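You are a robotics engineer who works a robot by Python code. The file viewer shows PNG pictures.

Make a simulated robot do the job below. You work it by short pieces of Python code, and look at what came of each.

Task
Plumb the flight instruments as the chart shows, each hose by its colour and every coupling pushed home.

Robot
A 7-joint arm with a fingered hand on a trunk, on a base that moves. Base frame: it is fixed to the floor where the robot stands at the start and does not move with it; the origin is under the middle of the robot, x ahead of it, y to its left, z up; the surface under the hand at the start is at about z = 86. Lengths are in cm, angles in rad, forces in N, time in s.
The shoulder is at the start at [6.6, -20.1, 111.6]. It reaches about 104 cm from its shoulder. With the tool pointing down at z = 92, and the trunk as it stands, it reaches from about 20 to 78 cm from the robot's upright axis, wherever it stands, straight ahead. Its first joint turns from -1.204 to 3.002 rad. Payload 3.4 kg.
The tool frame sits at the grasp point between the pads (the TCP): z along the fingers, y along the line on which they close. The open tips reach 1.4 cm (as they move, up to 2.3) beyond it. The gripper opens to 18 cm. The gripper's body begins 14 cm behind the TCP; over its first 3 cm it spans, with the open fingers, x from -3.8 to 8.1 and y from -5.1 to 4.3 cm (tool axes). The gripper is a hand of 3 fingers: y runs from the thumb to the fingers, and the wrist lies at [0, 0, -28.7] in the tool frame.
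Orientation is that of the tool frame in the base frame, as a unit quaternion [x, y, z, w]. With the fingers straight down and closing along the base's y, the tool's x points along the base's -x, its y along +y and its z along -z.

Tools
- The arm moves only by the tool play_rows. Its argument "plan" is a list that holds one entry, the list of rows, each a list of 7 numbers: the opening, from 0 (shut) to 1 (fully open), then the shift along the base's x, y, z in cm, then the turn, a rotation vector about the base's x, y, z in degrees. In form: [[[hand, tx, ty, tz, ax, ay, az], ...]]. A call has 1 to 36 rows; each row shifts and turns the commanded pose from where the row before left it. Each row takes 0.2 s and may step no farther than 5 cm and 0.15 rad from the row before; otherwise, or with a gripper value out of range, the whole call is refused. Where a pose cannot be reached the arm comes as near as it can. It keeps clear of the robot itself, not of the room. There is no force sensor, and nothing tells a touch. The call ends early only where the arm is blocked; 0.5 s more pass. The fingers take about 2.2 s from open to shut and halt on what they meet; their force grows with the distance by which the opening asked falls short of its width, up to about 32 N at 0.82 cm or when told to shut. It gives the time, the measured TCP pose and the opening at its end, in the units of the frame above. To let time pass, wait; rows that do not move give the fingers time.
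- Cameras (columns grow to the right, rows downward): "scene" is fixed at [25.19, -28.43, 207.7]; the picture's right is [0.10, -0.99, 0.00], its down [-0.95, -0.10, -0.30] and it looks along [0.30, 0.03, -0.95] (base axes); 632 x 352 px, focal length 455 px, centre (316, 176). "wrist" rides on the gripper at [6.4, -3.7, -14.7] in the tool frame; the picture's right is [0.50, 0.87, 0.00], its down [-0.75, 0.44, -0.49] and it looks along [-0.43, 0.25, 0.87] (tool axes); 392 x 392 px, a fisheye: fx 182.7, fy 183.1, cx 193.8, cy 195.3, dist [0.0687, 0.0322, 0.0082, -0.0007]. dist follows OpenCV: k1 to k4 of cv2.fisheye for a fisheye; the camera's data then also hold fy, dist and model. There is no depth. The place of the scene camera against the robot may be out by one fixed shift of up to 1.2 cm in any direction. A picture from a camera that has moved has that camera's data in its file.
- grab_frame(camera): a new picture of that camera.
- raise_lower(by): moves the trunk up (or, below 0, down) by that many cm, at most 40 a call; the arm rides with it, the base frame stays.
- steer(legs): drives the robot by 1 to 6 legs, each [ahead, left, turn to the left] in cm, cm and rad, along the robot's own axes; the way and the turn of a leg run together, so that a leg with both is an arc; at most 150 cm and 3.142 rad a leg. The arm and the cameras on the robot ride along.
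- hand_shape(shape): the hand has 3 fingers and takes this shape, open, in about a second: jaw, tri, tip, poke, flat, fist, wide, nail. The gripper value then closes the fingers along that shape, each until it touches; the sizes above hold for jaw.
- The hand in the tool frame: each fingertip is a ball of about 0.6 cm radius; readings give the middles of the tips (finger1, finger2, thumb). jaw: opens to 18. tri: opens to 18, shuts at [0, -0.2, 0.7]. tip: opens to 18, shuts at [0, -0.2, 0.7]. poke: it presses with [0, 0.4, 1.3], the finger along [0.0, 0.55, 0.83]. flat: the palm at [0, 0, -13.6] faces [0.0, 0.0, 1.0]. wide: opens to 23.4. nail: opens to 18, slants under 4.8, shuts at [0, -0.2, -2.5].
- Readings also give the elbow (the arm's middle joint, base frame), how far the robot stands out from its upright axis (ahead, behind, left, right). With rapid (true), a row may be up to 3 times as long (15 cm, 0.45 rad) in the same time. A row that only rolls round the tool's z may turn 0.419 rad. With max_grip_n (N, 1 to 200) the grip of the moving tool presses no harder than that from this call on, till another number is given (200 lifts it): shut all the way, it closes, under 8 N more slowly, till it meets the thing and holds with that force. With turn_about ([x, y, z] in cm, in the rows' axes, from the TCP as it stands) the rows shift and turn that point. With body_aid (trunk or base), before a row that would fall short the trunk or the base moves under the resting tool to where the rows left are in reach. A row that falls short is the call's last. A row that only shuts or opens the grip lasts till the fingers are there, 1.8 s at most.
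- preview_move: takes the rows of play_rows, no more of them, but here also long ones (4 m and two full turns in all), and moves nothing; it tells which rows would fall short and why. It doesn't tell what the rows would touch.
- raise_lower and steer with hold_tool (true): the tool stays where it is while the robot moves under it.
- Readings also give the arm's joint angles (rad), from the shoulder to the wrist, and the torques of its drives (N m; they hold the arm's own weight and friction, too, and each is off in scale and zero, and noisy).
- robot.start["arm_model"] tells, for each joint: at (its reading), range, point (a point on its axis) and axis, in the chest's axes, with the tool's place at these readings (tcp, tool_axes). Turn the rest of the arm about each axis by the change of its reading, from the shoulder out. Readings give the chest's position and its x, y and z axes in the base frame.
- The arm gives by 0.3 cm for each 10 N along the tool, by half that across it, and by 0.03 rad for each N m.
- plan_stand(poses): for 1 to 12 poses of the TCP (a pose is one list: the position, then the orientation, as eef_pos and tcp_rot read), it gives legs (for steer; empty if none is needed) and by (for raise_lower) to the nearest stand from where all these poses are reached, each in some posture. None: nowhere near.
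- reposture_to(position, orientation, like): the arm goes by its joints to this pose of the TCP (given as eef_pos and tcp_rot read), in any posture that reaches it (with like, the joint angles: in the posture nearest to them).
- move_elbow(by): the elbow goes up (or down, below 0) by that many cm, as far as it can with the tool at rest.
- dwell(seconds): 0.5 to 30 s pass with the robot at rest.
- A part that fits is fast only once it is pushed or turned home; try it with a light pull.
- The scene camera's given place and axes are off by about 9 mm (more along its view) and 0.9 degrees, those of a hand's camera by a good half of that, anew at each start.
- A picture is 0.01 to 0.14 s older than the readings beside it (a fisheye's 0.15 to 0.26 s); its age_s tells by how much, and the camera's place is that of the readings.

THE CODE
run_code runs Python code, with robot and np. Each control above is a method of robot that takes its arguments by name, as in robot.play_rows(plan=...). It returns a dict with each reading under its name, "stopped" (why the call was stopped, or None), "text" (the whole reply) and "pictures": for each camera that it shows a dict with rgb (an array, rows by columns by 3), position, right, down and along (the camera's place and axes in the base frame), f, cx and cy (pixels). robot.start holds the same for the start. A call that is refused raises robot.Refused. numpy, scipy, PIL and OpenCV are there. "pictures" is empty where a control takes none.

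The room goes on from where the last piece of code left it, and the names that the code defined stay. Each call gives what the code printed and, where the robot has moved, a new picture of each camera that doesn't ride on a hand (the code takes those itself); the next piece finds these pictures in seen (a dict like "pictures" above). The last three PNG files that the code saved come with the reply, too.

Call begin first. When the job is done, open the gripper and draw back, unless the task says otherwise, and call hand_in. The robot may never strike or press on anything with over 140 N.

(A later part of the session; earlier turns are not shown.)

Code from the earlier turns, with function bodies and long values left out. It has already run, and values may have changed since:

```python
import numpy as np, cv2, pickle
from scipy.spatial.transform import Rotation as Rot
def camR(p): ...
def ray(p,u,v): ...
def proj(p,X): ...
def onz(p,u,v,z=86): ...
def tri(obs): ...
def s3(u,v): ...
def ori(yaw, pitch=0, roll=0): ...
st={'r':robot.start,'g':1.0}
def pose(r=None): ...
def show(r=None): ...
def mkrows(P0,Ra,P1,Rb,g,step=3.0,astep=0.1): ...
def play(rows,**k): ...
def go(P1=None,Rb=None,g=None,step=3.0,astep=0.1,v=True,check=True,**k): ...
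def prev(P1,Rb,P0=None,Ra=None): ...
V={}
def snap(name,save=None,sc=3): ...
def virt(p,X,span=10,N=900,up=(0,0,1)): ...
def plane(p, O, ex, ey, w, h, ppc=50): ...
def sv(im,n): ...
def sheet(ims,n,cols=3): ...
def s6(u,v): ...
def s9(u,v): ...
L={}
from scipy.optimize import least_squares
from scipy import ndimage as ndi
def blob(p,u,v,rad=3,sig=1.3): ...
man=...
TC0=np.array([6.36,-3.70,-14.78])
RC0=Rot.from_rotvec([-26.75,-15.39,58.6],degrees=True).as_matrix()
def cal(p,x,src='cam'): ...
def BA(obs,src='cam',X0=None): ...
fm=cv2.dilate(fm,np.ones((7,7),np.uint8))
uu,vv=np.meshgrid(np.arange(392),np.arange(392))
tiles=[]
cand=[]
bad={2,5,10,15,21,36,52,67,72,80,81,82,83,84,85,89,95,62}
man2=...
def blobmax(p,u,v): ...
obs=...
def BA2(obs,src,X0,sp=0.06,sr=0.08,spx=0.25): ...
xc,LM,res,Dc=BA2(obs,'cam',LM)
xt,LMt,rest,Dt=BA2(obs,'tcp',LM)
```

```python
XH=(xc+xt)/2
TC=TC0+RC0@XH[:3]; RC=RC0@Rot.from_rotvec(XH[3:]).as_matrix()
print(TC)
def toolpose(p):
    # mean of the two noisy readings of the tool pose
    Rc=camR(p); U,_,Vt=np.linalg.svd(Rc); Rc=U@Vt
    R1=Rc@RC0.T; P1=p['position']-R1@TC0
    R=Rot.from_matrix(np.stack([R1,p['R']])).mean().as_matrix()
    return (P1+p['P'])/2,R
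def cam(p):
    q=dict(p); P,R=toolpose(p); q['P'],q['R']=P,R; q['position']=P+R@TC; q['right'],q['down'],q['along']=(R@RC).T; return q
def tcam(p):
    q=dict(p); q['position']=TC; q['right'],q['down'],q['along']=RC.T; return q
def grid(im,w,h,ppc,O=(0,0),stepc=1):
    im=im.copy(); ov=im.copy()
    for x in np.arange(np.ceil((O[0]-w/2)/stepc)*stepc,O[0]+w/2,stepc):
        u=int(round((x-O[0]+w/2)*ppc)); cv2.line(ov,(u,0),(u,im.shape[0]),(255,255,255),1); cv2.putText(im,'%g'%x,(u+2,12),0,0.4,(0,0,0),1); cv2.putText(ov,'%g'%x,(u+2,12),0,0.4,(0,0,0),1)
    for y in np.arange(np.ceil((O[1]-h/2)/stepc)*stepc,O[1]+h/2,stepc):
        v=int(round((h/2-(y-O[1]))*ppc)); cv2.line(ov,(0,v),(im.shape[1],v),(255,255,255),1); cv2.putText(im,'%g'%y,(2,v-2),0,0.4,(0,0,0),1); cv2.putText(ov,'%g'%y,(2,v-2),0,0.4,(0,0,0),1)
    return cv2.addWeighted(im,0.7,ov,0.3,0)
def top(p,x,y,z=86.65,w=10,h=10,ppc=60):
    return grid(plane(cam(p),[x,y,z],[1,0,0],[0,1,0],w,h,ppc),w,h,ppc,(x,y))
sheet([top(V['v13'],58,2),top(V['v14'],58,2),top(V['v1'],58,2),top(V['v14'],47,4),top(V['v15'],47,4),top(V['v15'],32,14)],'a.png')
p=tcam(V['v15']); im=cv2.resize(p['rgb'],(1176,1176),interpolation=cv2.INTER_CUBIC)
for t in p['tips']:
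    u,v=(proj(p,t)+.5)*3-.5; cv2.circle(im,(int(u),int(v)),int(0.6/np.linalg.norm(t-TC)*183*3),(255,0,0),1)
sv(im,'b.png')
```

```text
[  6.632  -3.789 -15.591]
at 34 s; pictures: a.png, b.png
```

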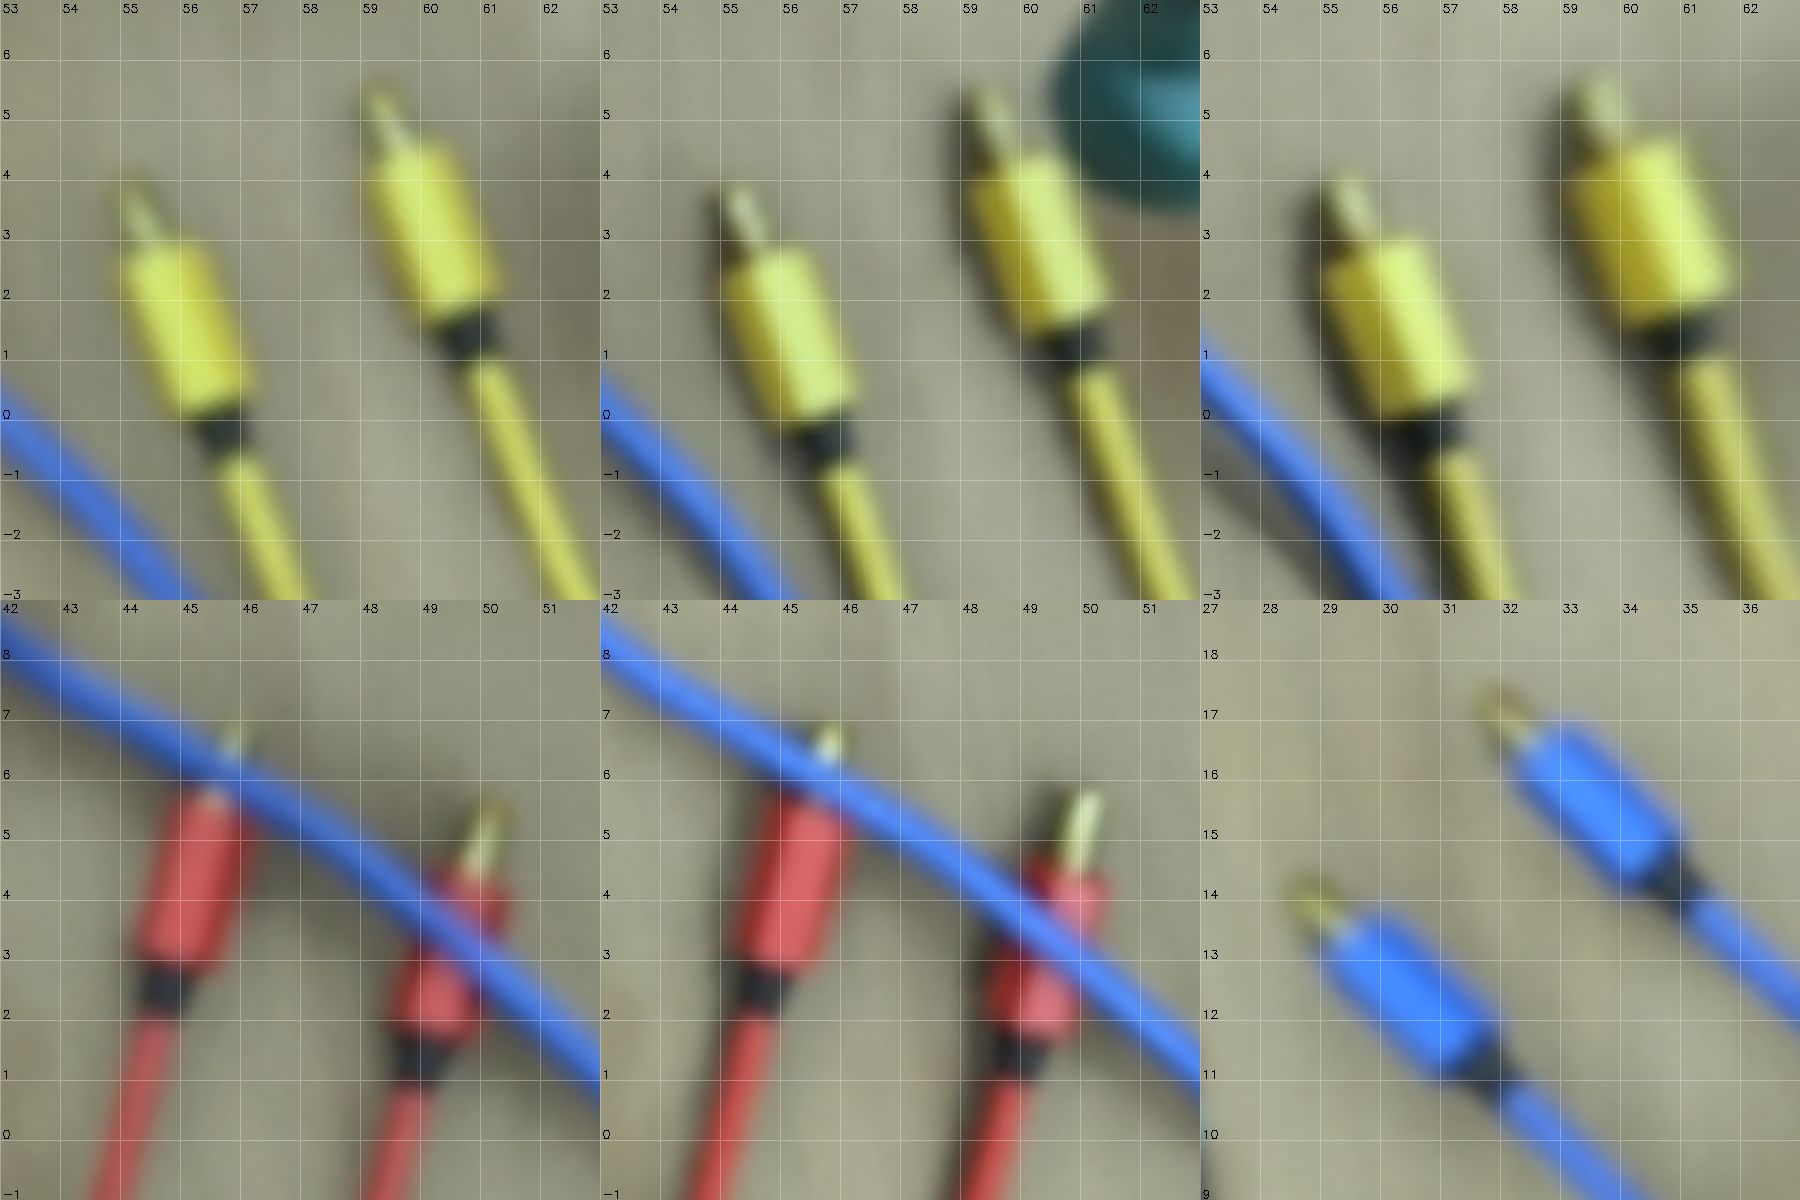

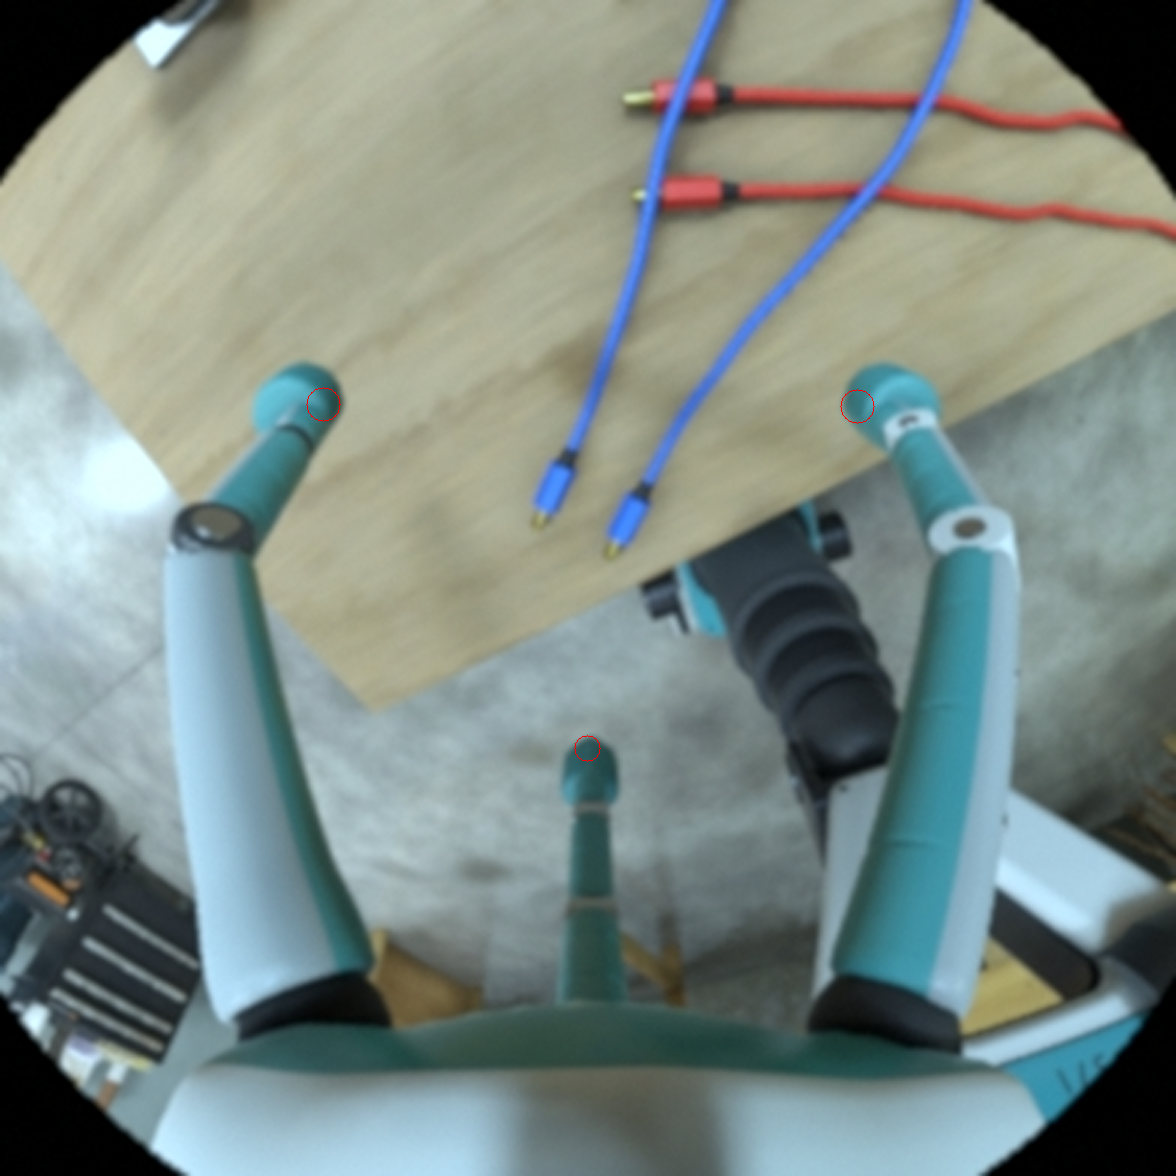

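```python
go([42,5,104],ori(60,0))
ims=[]
def grip(g,n=1,**k):
    r=play([[g,0,0,0,0,0,0]]*n,**k); print('g',round(g,3),'w',r['grip_width'],'tips',r['fingertips']); return r
for g in (0.25,0.17,0.1,0.0):
    grip(g,3); p=snap('jaw%g'%g); q=tcam(p); im=cv2.resize(p['rgb'],(1176,1176),interpolation=cv2.INTER_CUBIC)
    for t in p['tips']:
        u,v=(proj(q,t)+.5)*3-.5; cv2.circle(im,(int(u),int(v)),int(0.6/np.linalg.norm(t-TC)*183*3),(255,0,0),1)
    ims.append(im[350:1050,250:950])
sheet(ims,'a.png',2)
```

```text
t 37.6 pos [ 41.95   4.93 104.05] yaw,roll,pitch [60.16 -0.45 -0.13] w 18.01 stop None q [2.155, 0.367, -1.37, 2.093, 2.094, -1.67, -0.831]
g 0.25 w 4.56 tips [[2.48, 1.32, 0.68], [-2.48, 1.43, 0.69], [0.01, -2.96, 0.73]]
g 0.17 w 3.0 tips [[1.8, 1.06, 0.67], [-1.74, 1.13, 0.69], [0.01, -2.16, 0.73]]
g 0.1 w 1.8 tips [[1.34, 0.8, 0.66], [-1.31, 0.82, 0.64], [-0.05, -1.54, 0.77]]
g 0.0 w 0.01 tips [[0.23, 0.36, 0.7], [-0.34, 0.49, 0.74], [0.01, -0.08, 0.47]]
at 44 s; pictures: scene, a.png
```

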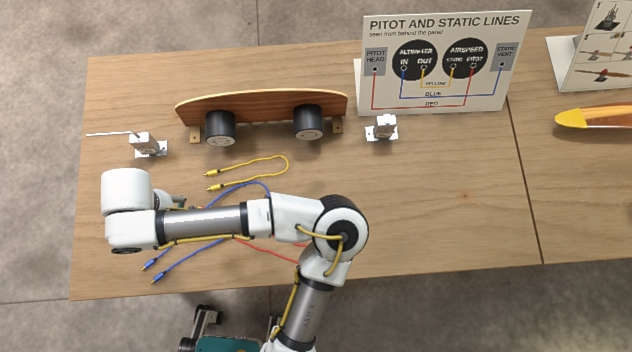

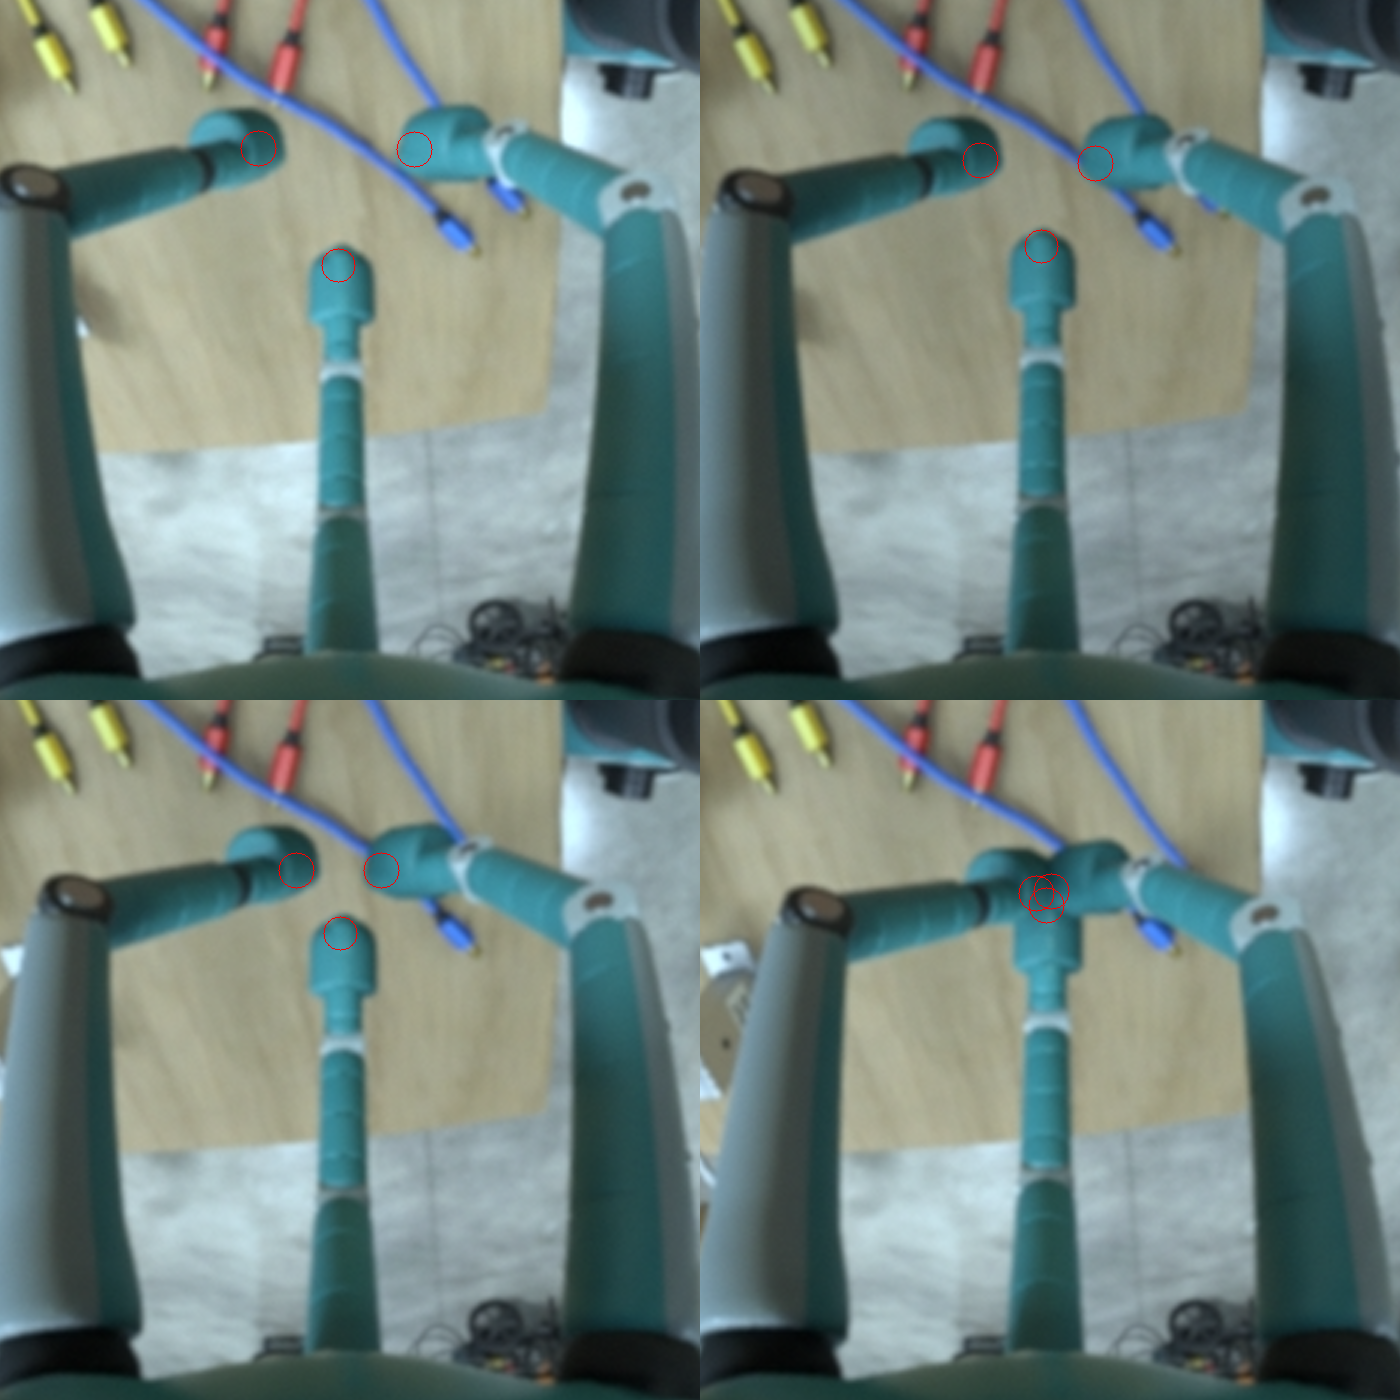

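```python
grip(0.11,2)
go([48,-5,125],ori(20,20))
print(prev([56,-24,158],ori(0,90)))
```

```text
g 0.11 w 1.94 tips [[1.34, 0.8, 0.72], [-1.45, 0.8, 0.7], [0.02, -1.64, 0.93]]
t 47.9 pos [ 48.1   -5.21 125.06] yaw,roll,pitch [20.14  0.19 20.03] w 1.94 stop None q [2.464, 0.613, -1.288, 1.927, 2.112, -1.794, -0.443]
every row is in reach
fingertips at the last pose, as now bent (base frame): [[56.6, -22.9, 156.6], [56.6, -22.9, 159.4], [56.7, -25.3, 158.0]]
at 48 s; pictures: scene
```

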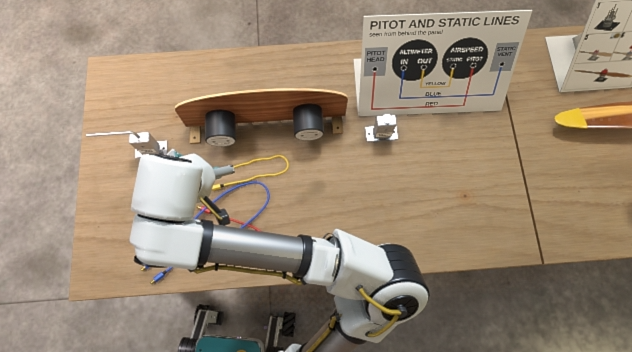

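```python
go([48,-24,160],ori(0,90),step=4,astep=0.12)
def prof(tag):
    s=robot.grab_frame(camera='scene')['pictures']['scene']; P,R=pose()
    im=plane(s,P+R@[0,0,-6],-R[:,1],R[:,2],20,20,35); im=grid(im,20,20,35,(0,-6))
    cv2.putText(im,tag+' '+str(st['r']['grip_width']),(20,40),0,0.8,(255,0,0),2); return im
ims=[prof('jaw')]
for sh in ('tri','tip','nail'):
    r=robot.hand_shape(shape=sh); st['r']=r; print(sh,r['fingertips'],r['grip_width'])
    grip(0.25,1); 
    if sh=='nail': ims.append(prof(sh))
    grip(0.11,2); ims.append(prof(sh)); snap(sh)
grip(0.05,2); ims.append(prof('nail'))
sheet(ims,'a.png')
```

```text
t 51.5 pos [ 47.72 -23.49 160.06] yaw,roll,pitch [-0.32 -0.   89.92] w 2.0 stop None q [2.674, 0.911, -1.166, 2.049, 1.203, -1.651, -0.525]
tri [[8.29, 4.78, 0.77], [-8.26, 4.82, 0.85], [-0.02, -9.59, 0.81]] 17.99
g 0.25 w 4.51 tips [[2.5, 1.37, 0.68], [-2.47, 1.42, 0.63], [-0.04, -2.9, 0.62]]
g 0.11 w 2.07 tips [[1.31, 0.75, 0.69], [-1.46, 0.83, 0.67], [-0.01, -1.62, 0.72]]
tip [[8.32, 4.77, 0.76], [-8.26, 4.81, 0.8], [-0.04, -9.59, 0.7]] 17.9
g 0.25 w 4.44 tips [[2.51, 1.43, 0.7], [-2.49, 1.47, 0.69], [-0.03, -2.72, 0.73]]
g 0.11 w 2.13 tips [[1.42, 0.78, 0.68], [-1.36, 0.75, 0.67], [-0.01, -1.58, 0.72]]
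nail [[8.34, 4.79, 0.8], [-8.29, 4.88, 0.76], [0.02, -9.58, 0.66]] 17.98
g 0.25 w 4.54 tips [[2.5, 1.42, -2.43], [-2.51, 1.52, -2.5], [-0.01, -2.95, -2.47]]
g 0.11 w 1.97 tips [[1.3, 0.83, -2.5], [-1.45, 0.83, -2.5], [0.1, -1.62, -2.48]]
g 0.05 w 0.82 tips [[0.84, 0.37, -2.67], [-0.75, 0.48, -2.57], [-0.01, -0.86, -2.66]]
at 67 s; pictures: scene
```

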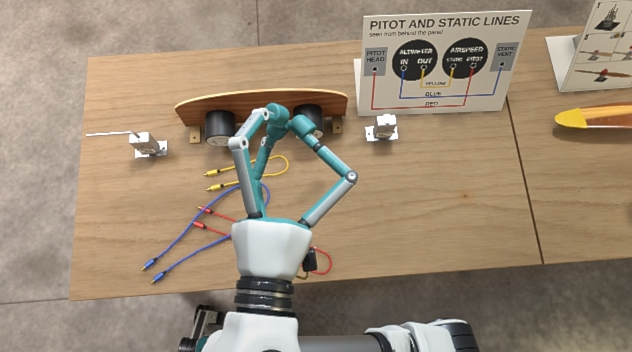

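View /workdir/runs/start0/a.png

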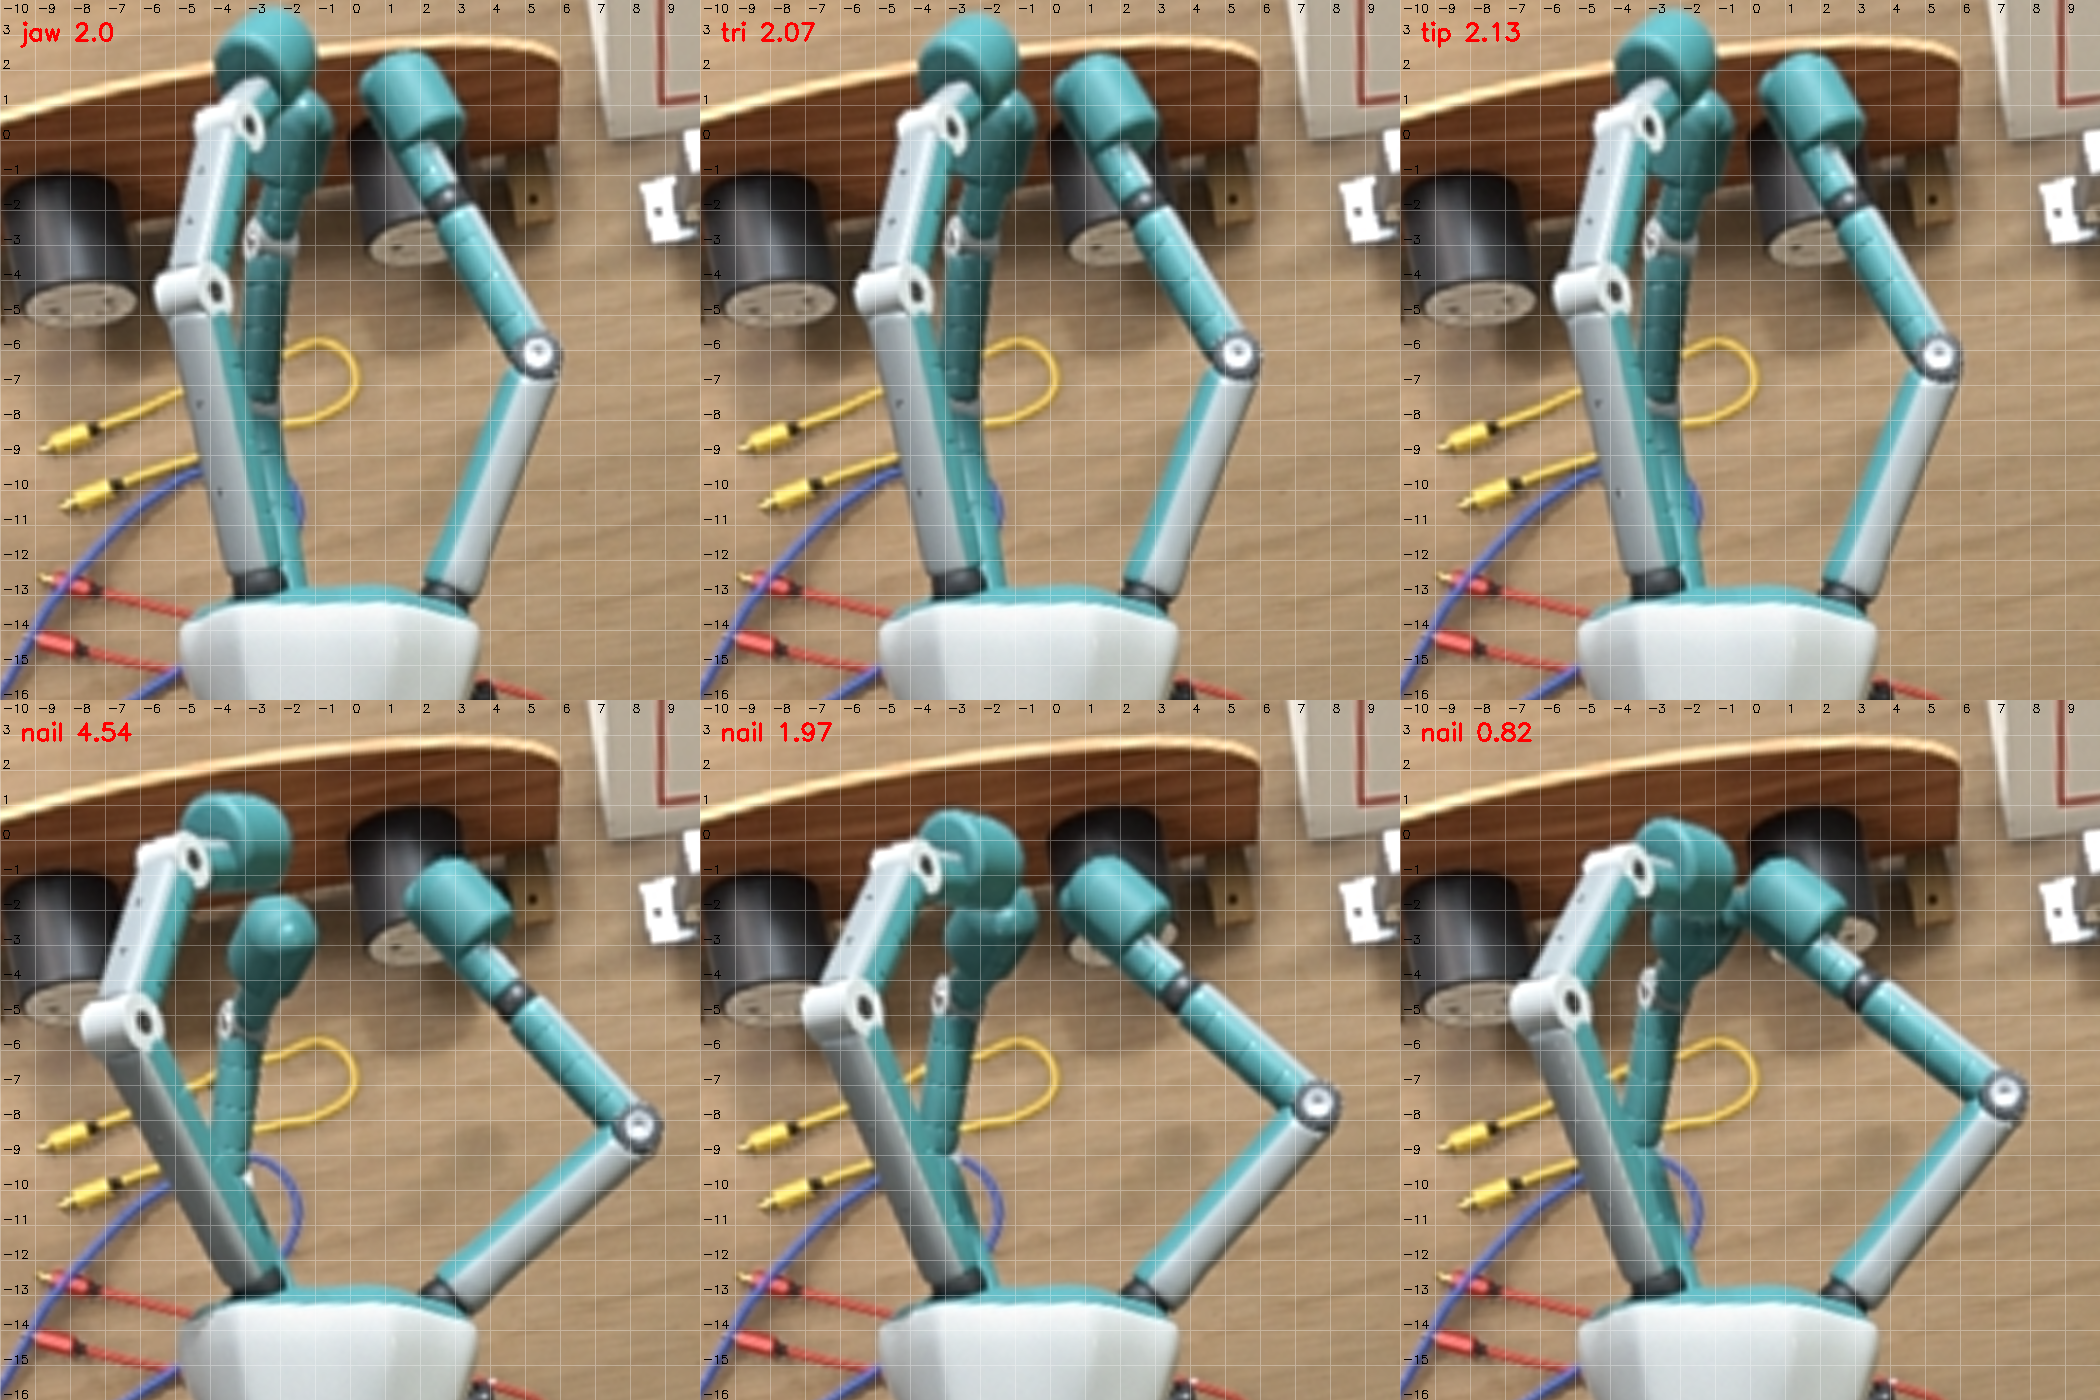

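```python
import time
r=robot.hand_shape(shape='jaw'); st['r']=r
grip(0.06,3)
go([48,-10,122],ori(20,40),step=4,astep=0.12)
pj=snap('jaw06')
def frame(yaw,pitch=0):
    # plug frame: columns heading, left, up ; pitch>0 nose up
    return Rot.from_euler('ZY',[yaw,-pitch],degrees=True).as_matrix()
def gripR(phi,delta=0):
    # tool axes in the plug frame
    f=np.radians(phi); z=np.array([np.sin(f),0,-np.cos(f)]); y=-np.array([np.cos(f),0,np.sin(f)])
    return Rot.from_euler('z',delta,degrees=True).as_matrix()@np.stack([np.cross(y,z),y,z],1)
PIN=np.array([0,0.75,0.7])
def plugpts(F,d):
    # F: centre of the body's front face, d: direction; returns point sets of tip, body, collar
    d=np.asarray(d,float); e1=np.cross(d,[0.3,0.2,1]); e1/=np.linalg.norm(e1); e2=np.cross(d,e1); a=np.linspace(0,2*np.pi,24,endpoint=False)
    c=lambda s,r: F+d*s+r*(np.cos(a)[:,None]*e1+np.sin(a)[:,None]*e2)
    return [np.vstack([c(0,.27),c(1.3,.27)]),np.vstack([c(0,.7),c(-2.8,.7)]),np.vstack([c(-2.8,.4),c(-3.6,.4)])]
def drawplug(im,q,F,d,sc=1,off=(0,0),col=(255,0,0)):
    for pts in plugpts(F,d):
        uv=((proj(q,pts)+.5)*sc-.5-off); cv2.polylines(im,[cv2.convexHull(np.int32(uv*16))],True,col,1,cv2.LINE_AA,4)
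ims=[]
q=virt(tcam(pj),[0,0,1],12,450,up=(0,-1,0))
for phi in (40,50,60):
    for de in (0,10,20,30):
        G=gripR(phi,de); d=G.T@[1,0,0]; im=q['rgb'].copy(); drawplug(im,q,PIN+d*2.1,d); cv2.putText(im,f'{phi} {de}',(5,20),0,.7,(255,255,0),2); ims.append(im)
sheet(ims,'a.png',4)
```

```text
g 0.06 w 1.14 tips [[0.97, 0.62, 0.65], [-1.01, 0.58, 0.78], [0.07, -1.22, 0.72]]
t 73.6 pos [ 48.25 -10.1  122.22] yaw,roll,pitch [19.97  0.   39.78] w 1.09 stop None q [2.398, 0.913, -1.203, 2.347, 1.861, -1.616, -0.372]
at 74 s; pictures: scene, a.png
```

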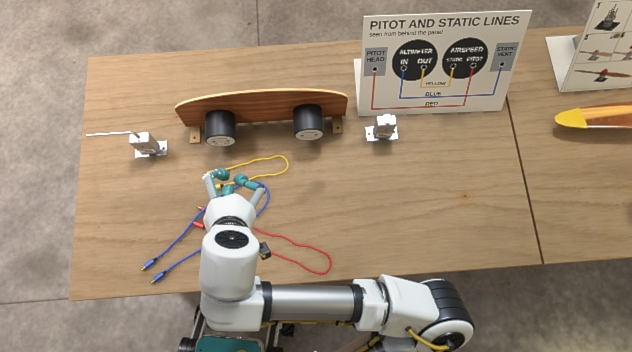

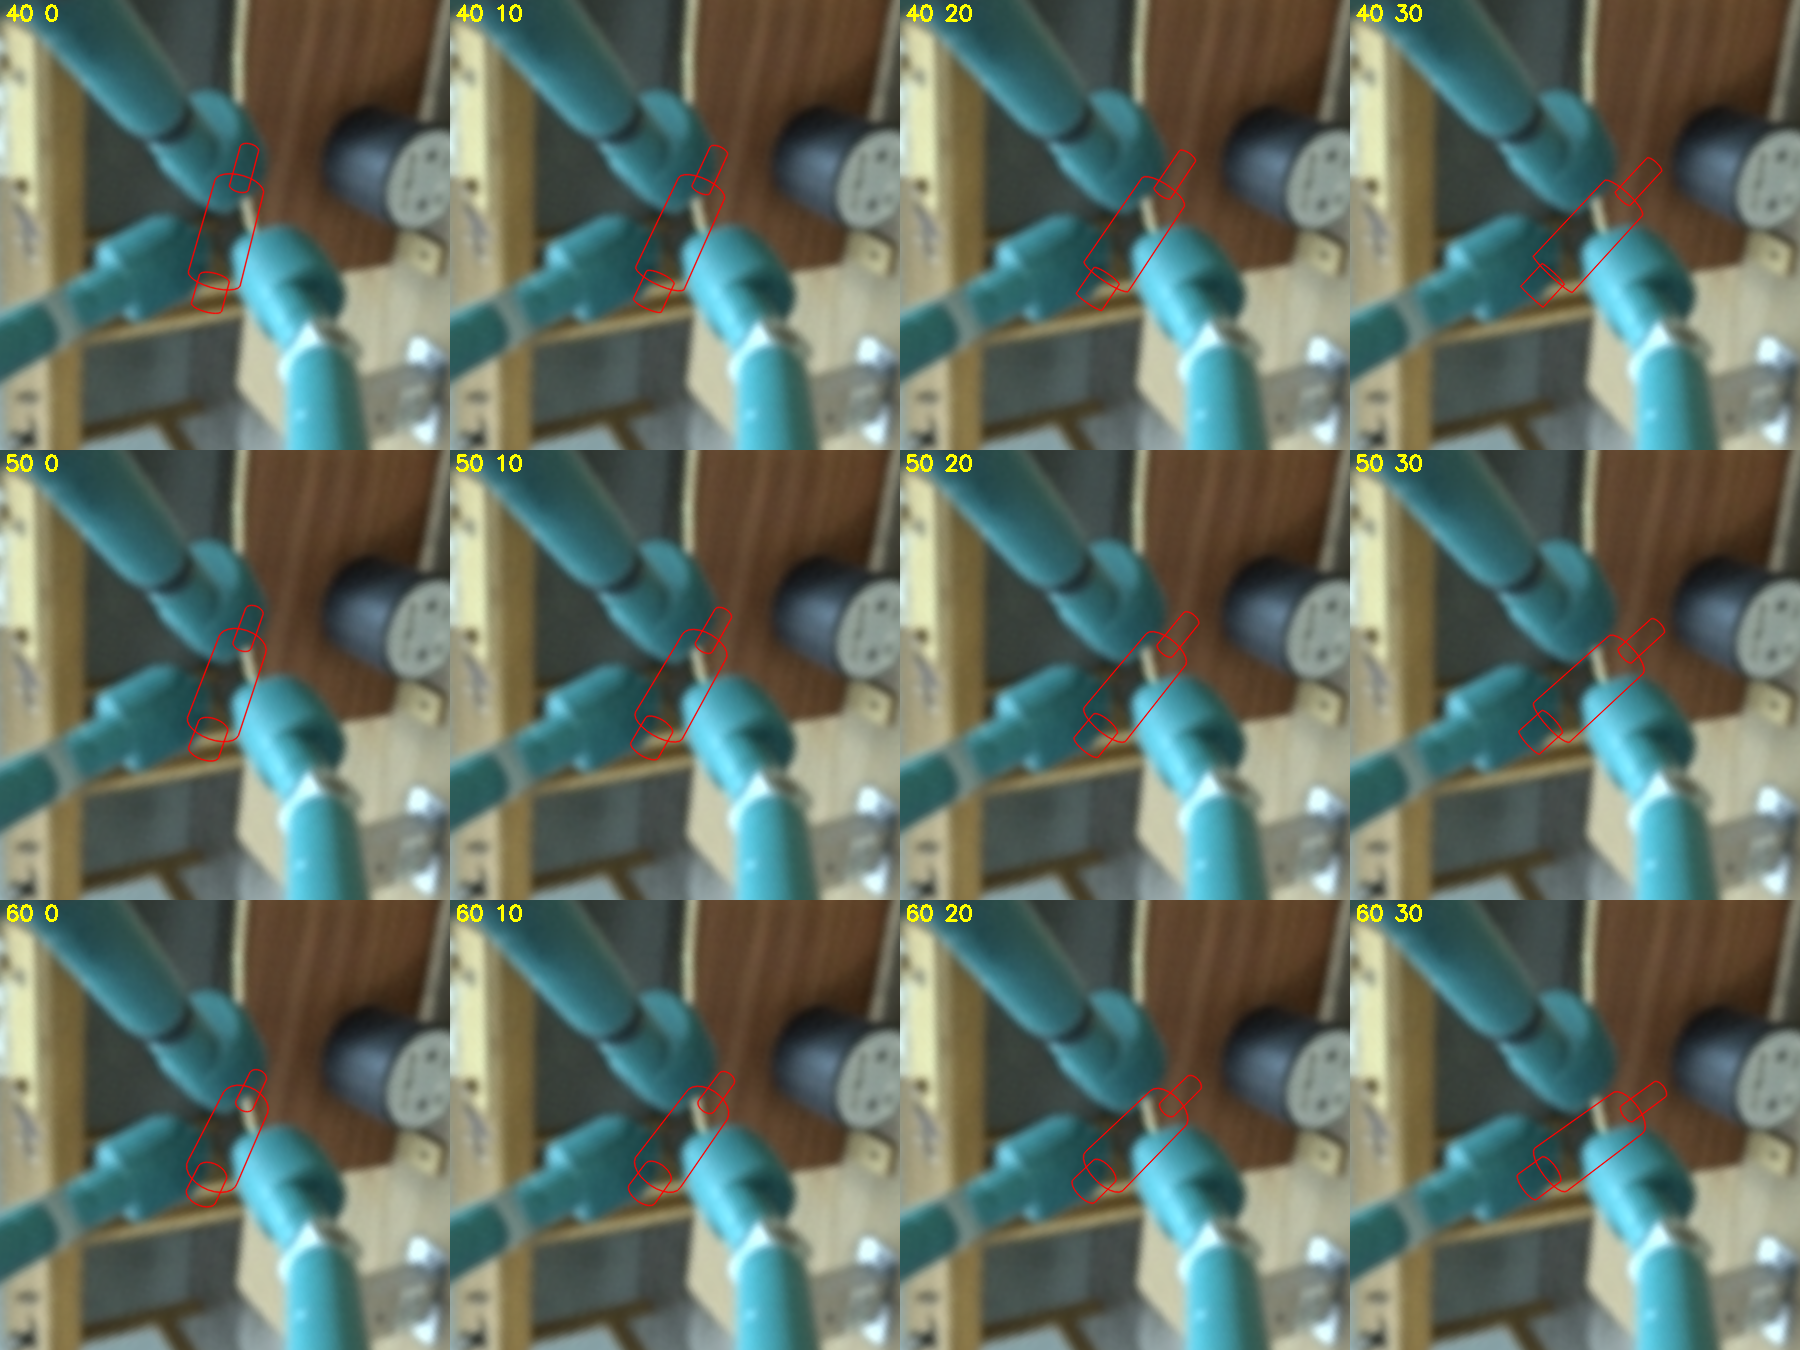

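```python
PORT={k:(LM[k]+LMt[k])/2 for k in ('HEAD','IN','OUT','STA','PIT','VENT')}
YAW=9.56; FA=frame(YAW); A_,L_,U_=FA.T
O_=np.mean(list(PORT.values()),0); 
for k,v in PORT.items(): print(k,v,FA.T@(v-O_))
print(O_)
def front(p,depth,l0,z0,w,h,ppc):
    O=O_+A_*depth+L_*(-l0); O[2]=z0
    return grid(plane(cam(p),O,-L_,U_,w,h,ppc),w,h,ppc,(l0,z0),1 if ppc>25 else 5)
a=front(V['v3'],7.5,0,98,70,28,20); b=front(V['v8'],7.5,0,98,70,28,20)
sv(np.vstack([a,b]),'a.png')
lp={k:-(FA.T@(v-O_))[1] for k,v in PORT.items()}
sheet([front(V['v11'],0,lp['HEAD'],93,12,16,45),front(V['v2'],0,(lp['IN']+lp['OUT'])/2,93,12,16,45),front(V['v5'],0,lp['VENT'],93,12,16,45)],'b.png')
sheet([top(V['v13'],70,2,93,20,20,30),top(V['v12'],65,22,96,20,20,30),top(V['v7'],76,-43,96,20,20,30)],'c.png')
```

```text
HEAD [63.93  21.334 93.036] [-0.019 33.026 -0.016]
IN [67.138  2.469 93.034] [ 0.012 13.89  -0.018]
OUT [67.771 -1.292 93.039] [ 0.011 10.076 -0.013]
STA [ 71.117 -21.197  93.05 ] [  0.005 -10.108  -0.003]
PIT [ 71.762 -24.948  93.045] [  0.017 -13.914  -0.007]
VENT [ 74.883 -43.747  93.108] [ -0.027 -32.97    0.056]
[ 69.434 -11.23   93.052]
at 74 s; pictures: a.png, b.png, c.png
```

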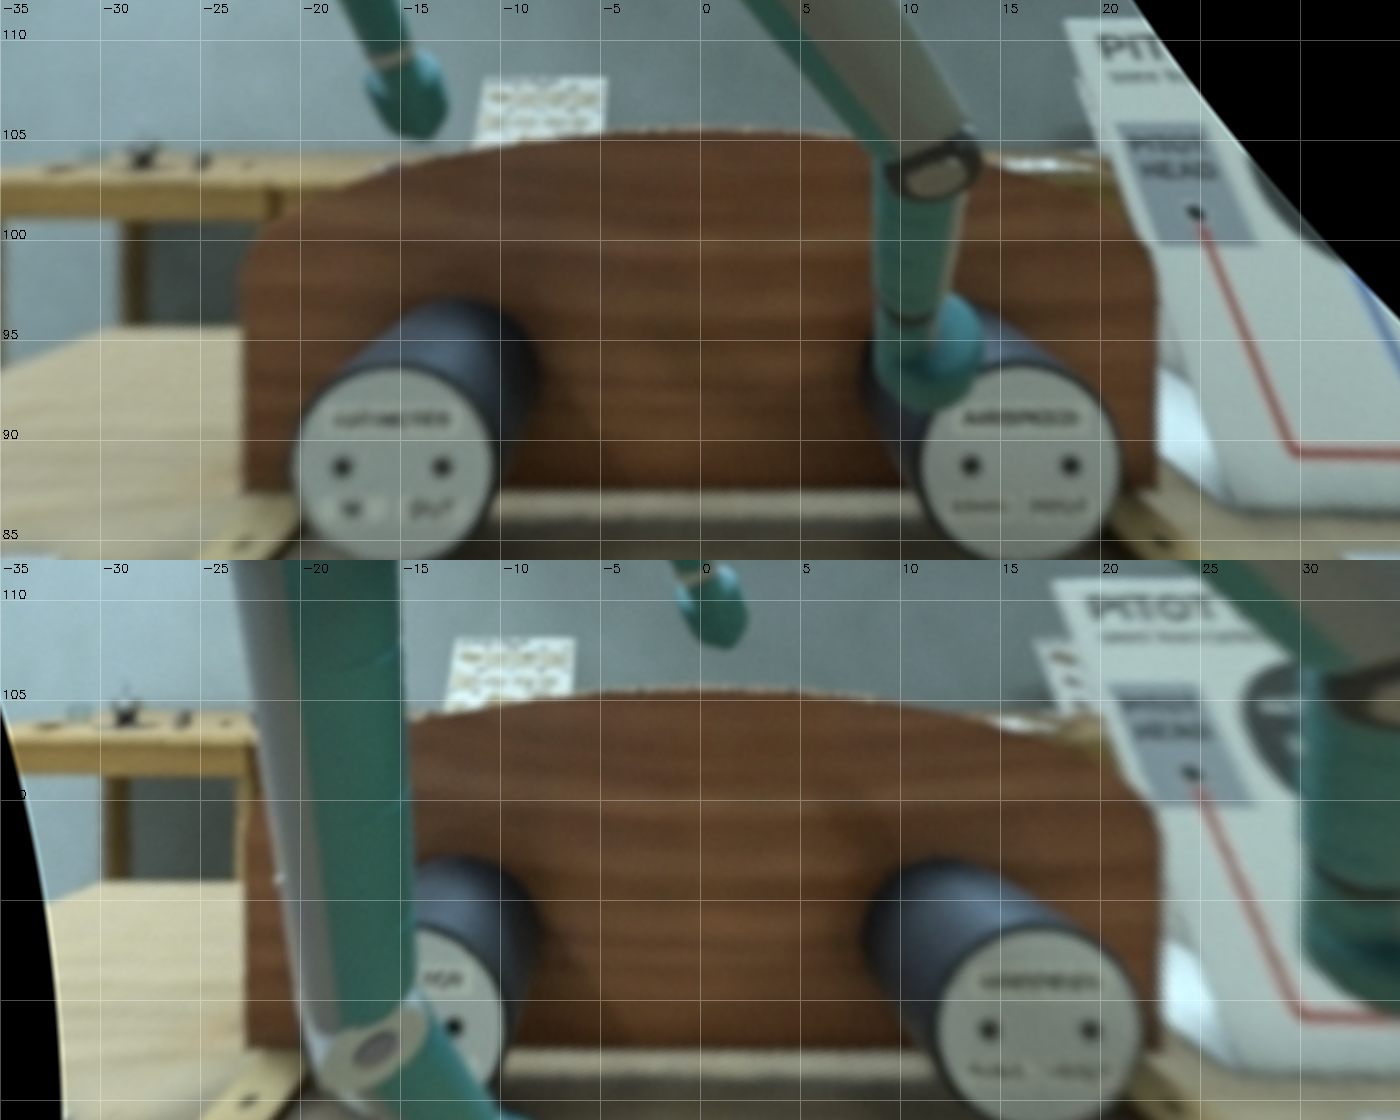

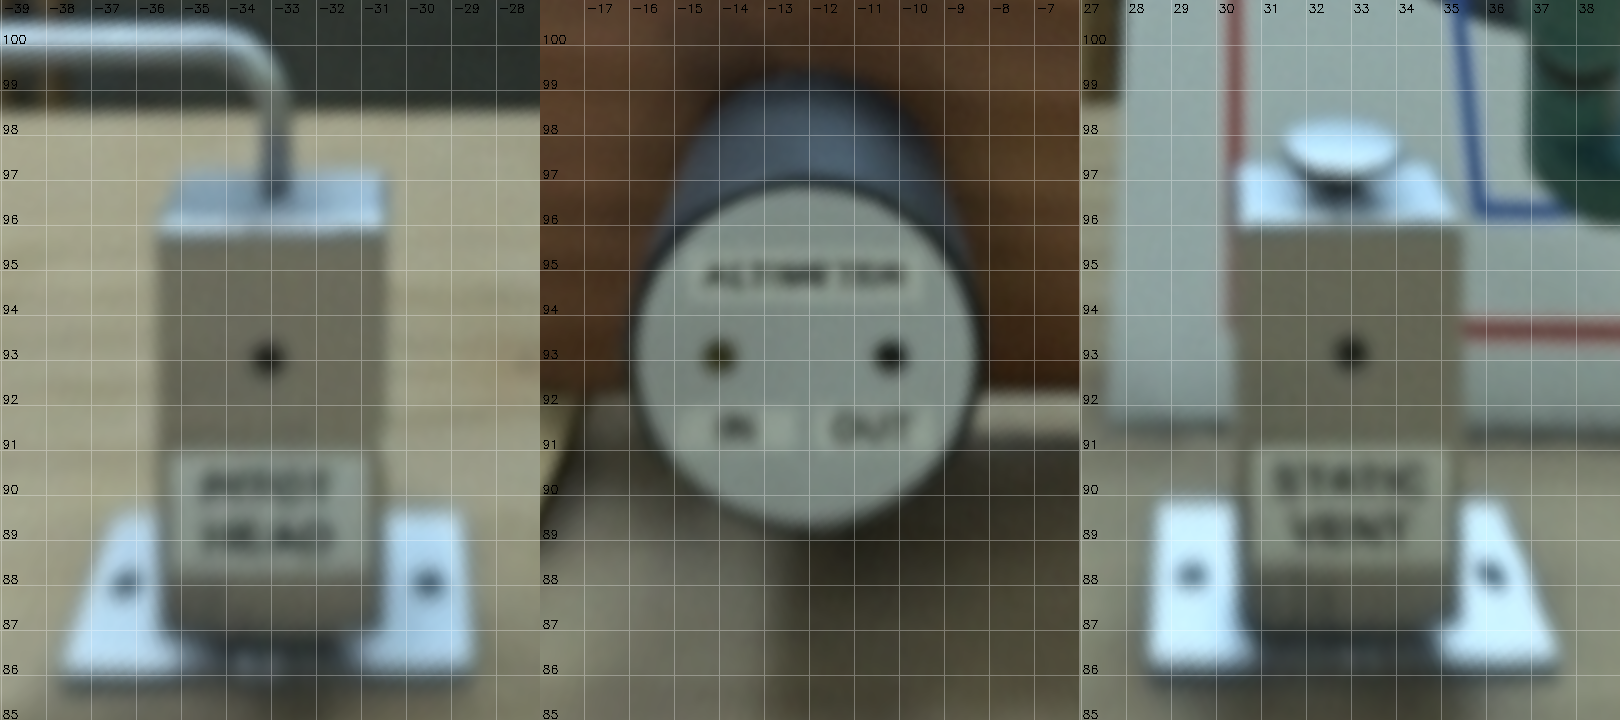

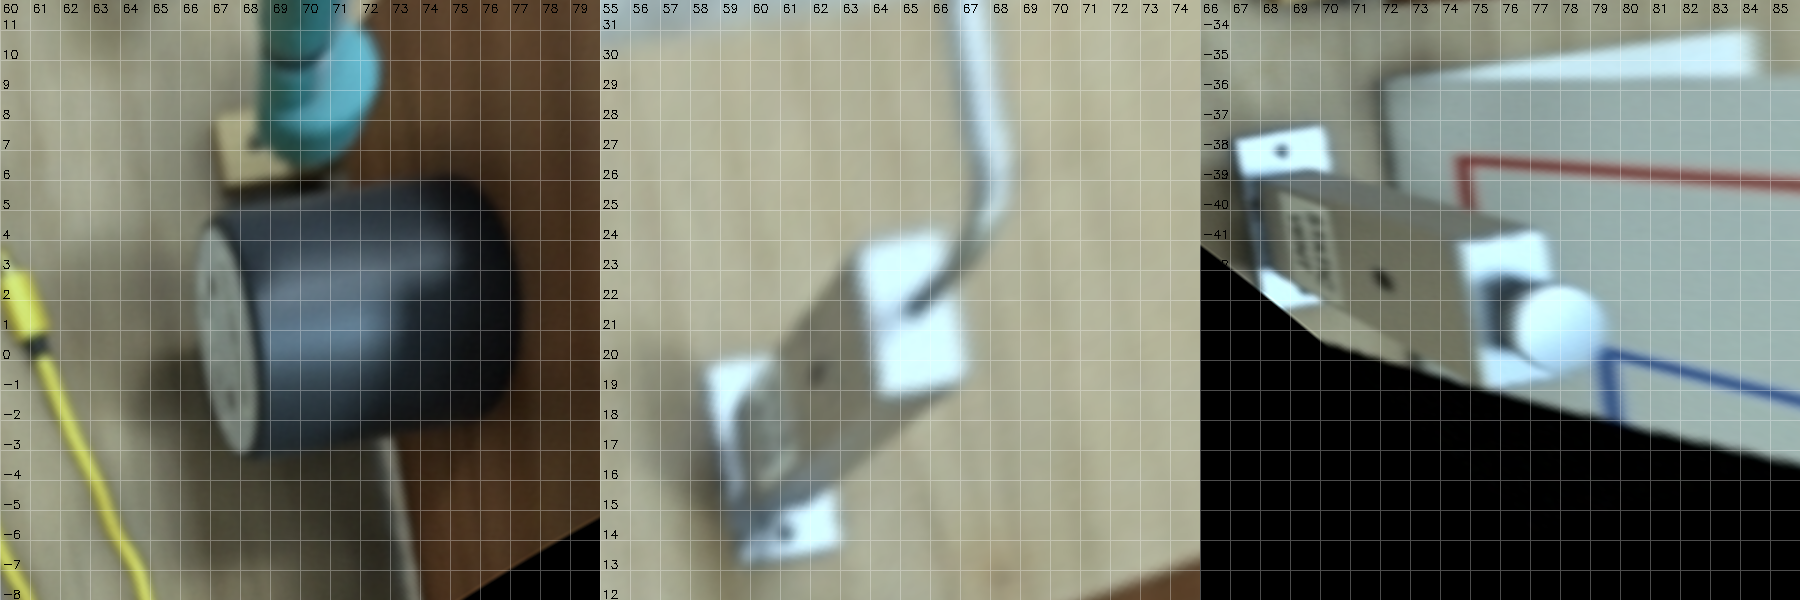

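```python
O_[2]=93.04
def box(q,lo,hi):
    d=np.maximum(np.array(lo)-q,q-np.array(hi)); return np.linalg.norm(np.maximum(d,0),axis=-1)+np.minimum(d.max(-1),0)
def sdf(X):
    q=(X-O_)@FA; q[...,2]+=93.04; D={}
    for n,l in (('alt',12),('asi',-12)):
        d=np.stack([np.hypot(q[...,1]-l,q[...,2]-93.04)-4,np.maximum(-q[...,0],q[...,0]-7.5)],-1)
        D[n]=np.linalg.norm(np.maximum(d,0),axis=-1)+np.minimum(d.max(-1),0)
    D['panel']=box(q,[7.4,-23,86],[8.7,23,105.6]); D['head']=box(q,[0,30.5,86],[3,35.5,96]); D['tube']=box(q,[1,32.5,96],[2,46.5,100.4])
    D['vent']=box(q,[0,-35.5,86],[3,-30.5,97.8]); D['chart']=box(q,[9,-68,86],[25,-25,112]); D['table']=q[...,2]-86
    return D
def handpts(r=(1.5,1.5,1.5)):
    pts=[];nm=[]
    for az,ri,n in zip((30,150,270),r,('f1','f2','th')):
        e=np.array([np.cos(np.radians(az)),np.sin(np.radians(az)),0]); ch=[(ri,0.7,.6),(5.2+0.5*ri,-6.9,.75),(3.3,-13.8,.8)]
        for j,(a,b) in enumerate(zip(ch,ch[1:])):
            for t in np.linspace(0,1,9):
                c=np.array(a)*(1-t)+np.array(b)*t; pts.append([*(e*c[0]+[0,0,c[1]]),c[2]]); nm.append(n+('tip' if j==0 and t<.3 else ''))
    pts+=[[0,0,-17,5],[0,0,-23,5],[0,0,-28.7,9],[6.4,-3.7,-16,2.5]]; nm+=['palm','neck','wrist','cam']
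    return np.array(pts),np.array(nm)
def clear(P,R,r=(1.5,1.5,1.5),v=True):
    pts,nm=handpts(r); D=sdf(P+pts[:,:3]@R.T); out=[]
    for k,d in D.items():
        d=d-pts[:,3]
        for n in set(nm): out.append((round(float(d[nm==n].min()),2),str(n),k))
    out.sort()
    if v: print(out[:6])
    return out
def gcfg(phi,delta,top='th'):
    # returns tool axes in the plug frame and the pinch midpoint in the tool frame
    if top=='th': return gripR(phi,delta),PIN.copy()
    Z=Rot.from_euler('z',-120,degrees=True).as_matrix()
    return gripR(phi,-delta)@Z,Z.T@PIN
def toolfor(F,yaw,cfg,back=2.1,dz=0,pitch=0):
    G,pin=cfg; Fr=frame(yaw,pitch); R=Fr@G; return np.asarray(F,float)-Fr[:,0]*back+[0,0,dz]-R@pin,R
def prevpath(poses):
    P0,Ra=pose(); rows=[]
    for P1,Rb in poses:
        rows+=mkrows(P0,Ra,P1,Rb,st['g'],25,0.6); P0,Ra=np.asarray(P1,float),Rb
    t=robot.preview_move(plan=[[[float(x) for x in r] for r in rows]])['text']; print(len(rows),t)
for topf in ('th','f1'):
    cfg=gcfg(50,15,topf)
    Pg,Rg=toolfor([59.75,4.3,86.65],109.4,cfg); Pi,Ri=toolfor(PORT['STA'],YAW,cfg)
    print(topf); clear(Pg,Rg,(2,2,2)); clear(Pi,Ri,(1.5,1.5,1.05) if topf=='th' else (1.05,1.5,1.5))
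    prevpath([(Pg+[0,0,12],Rg),(Pg,Rg),(Pg+[-3,0,10],Rg),(Pi-A_*5,Ri),(Pi,Ri)])
```

```text
th
[(-4.22, 'wrist', 'panel'), (-1.37, 'f1', 'alt'), (-0.14, 'f1tip', 'table'), (-0.14, 'f2tip', 'table'), (1.03, 'f1', 'table'), (1.03, 'f2', 'table')]
[(0.38, 'thtip', 'asi'), (1.16, 'f1tip', 'asi'), (1.56, 'th', 'asi'), (1.83, 'f2tip', 'asi'), (3.36, 'f1', 'asi'), (4.78, 'f2', 'asi')]
12 would fall short: row 2, 5, 6, 7, 8, 9, 10, 11 (row 2: joint 4 at its end (1 is at the shoulder); short by 4.8 cm and 0.506 rad; another posture of the arm reaches the last pose; with body_aid the robot looks for a place from which the rows are in reach)
fingertips at the last pose, as now bent (base frame): [[69.5, -22.5, 92.9], [68.7, -20.7, 92.9], [70.1, -21.1, 94.3]]
f1
[(-0.14, 'f2tip', 'table'), (-0.14, 'thtip', 'table'), (1.03, 'f2', 'table'), (1.03, 'th', 'table'), (1.98, 'f2', 'alt'), (2.16, 'f1tip', 'table')]
[(0.38, 'f1tip', 'asi'), (1.16, 'thtip', 'asi'), (1.55, 'f1', 'asi'), (1.83, 'f2tip', 'asi'), (3.59, 'th', 'asi'), (4.78, 'f2', 'asi')]
10 every row is in reach
fingertips at the last pose, as now bent (base frame): [[70.2, -21.8, 94.3], [69.0, -22.7, 92.9], [69.2, -20.6, 92.9]]
at 74 s; pictures: scene
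```

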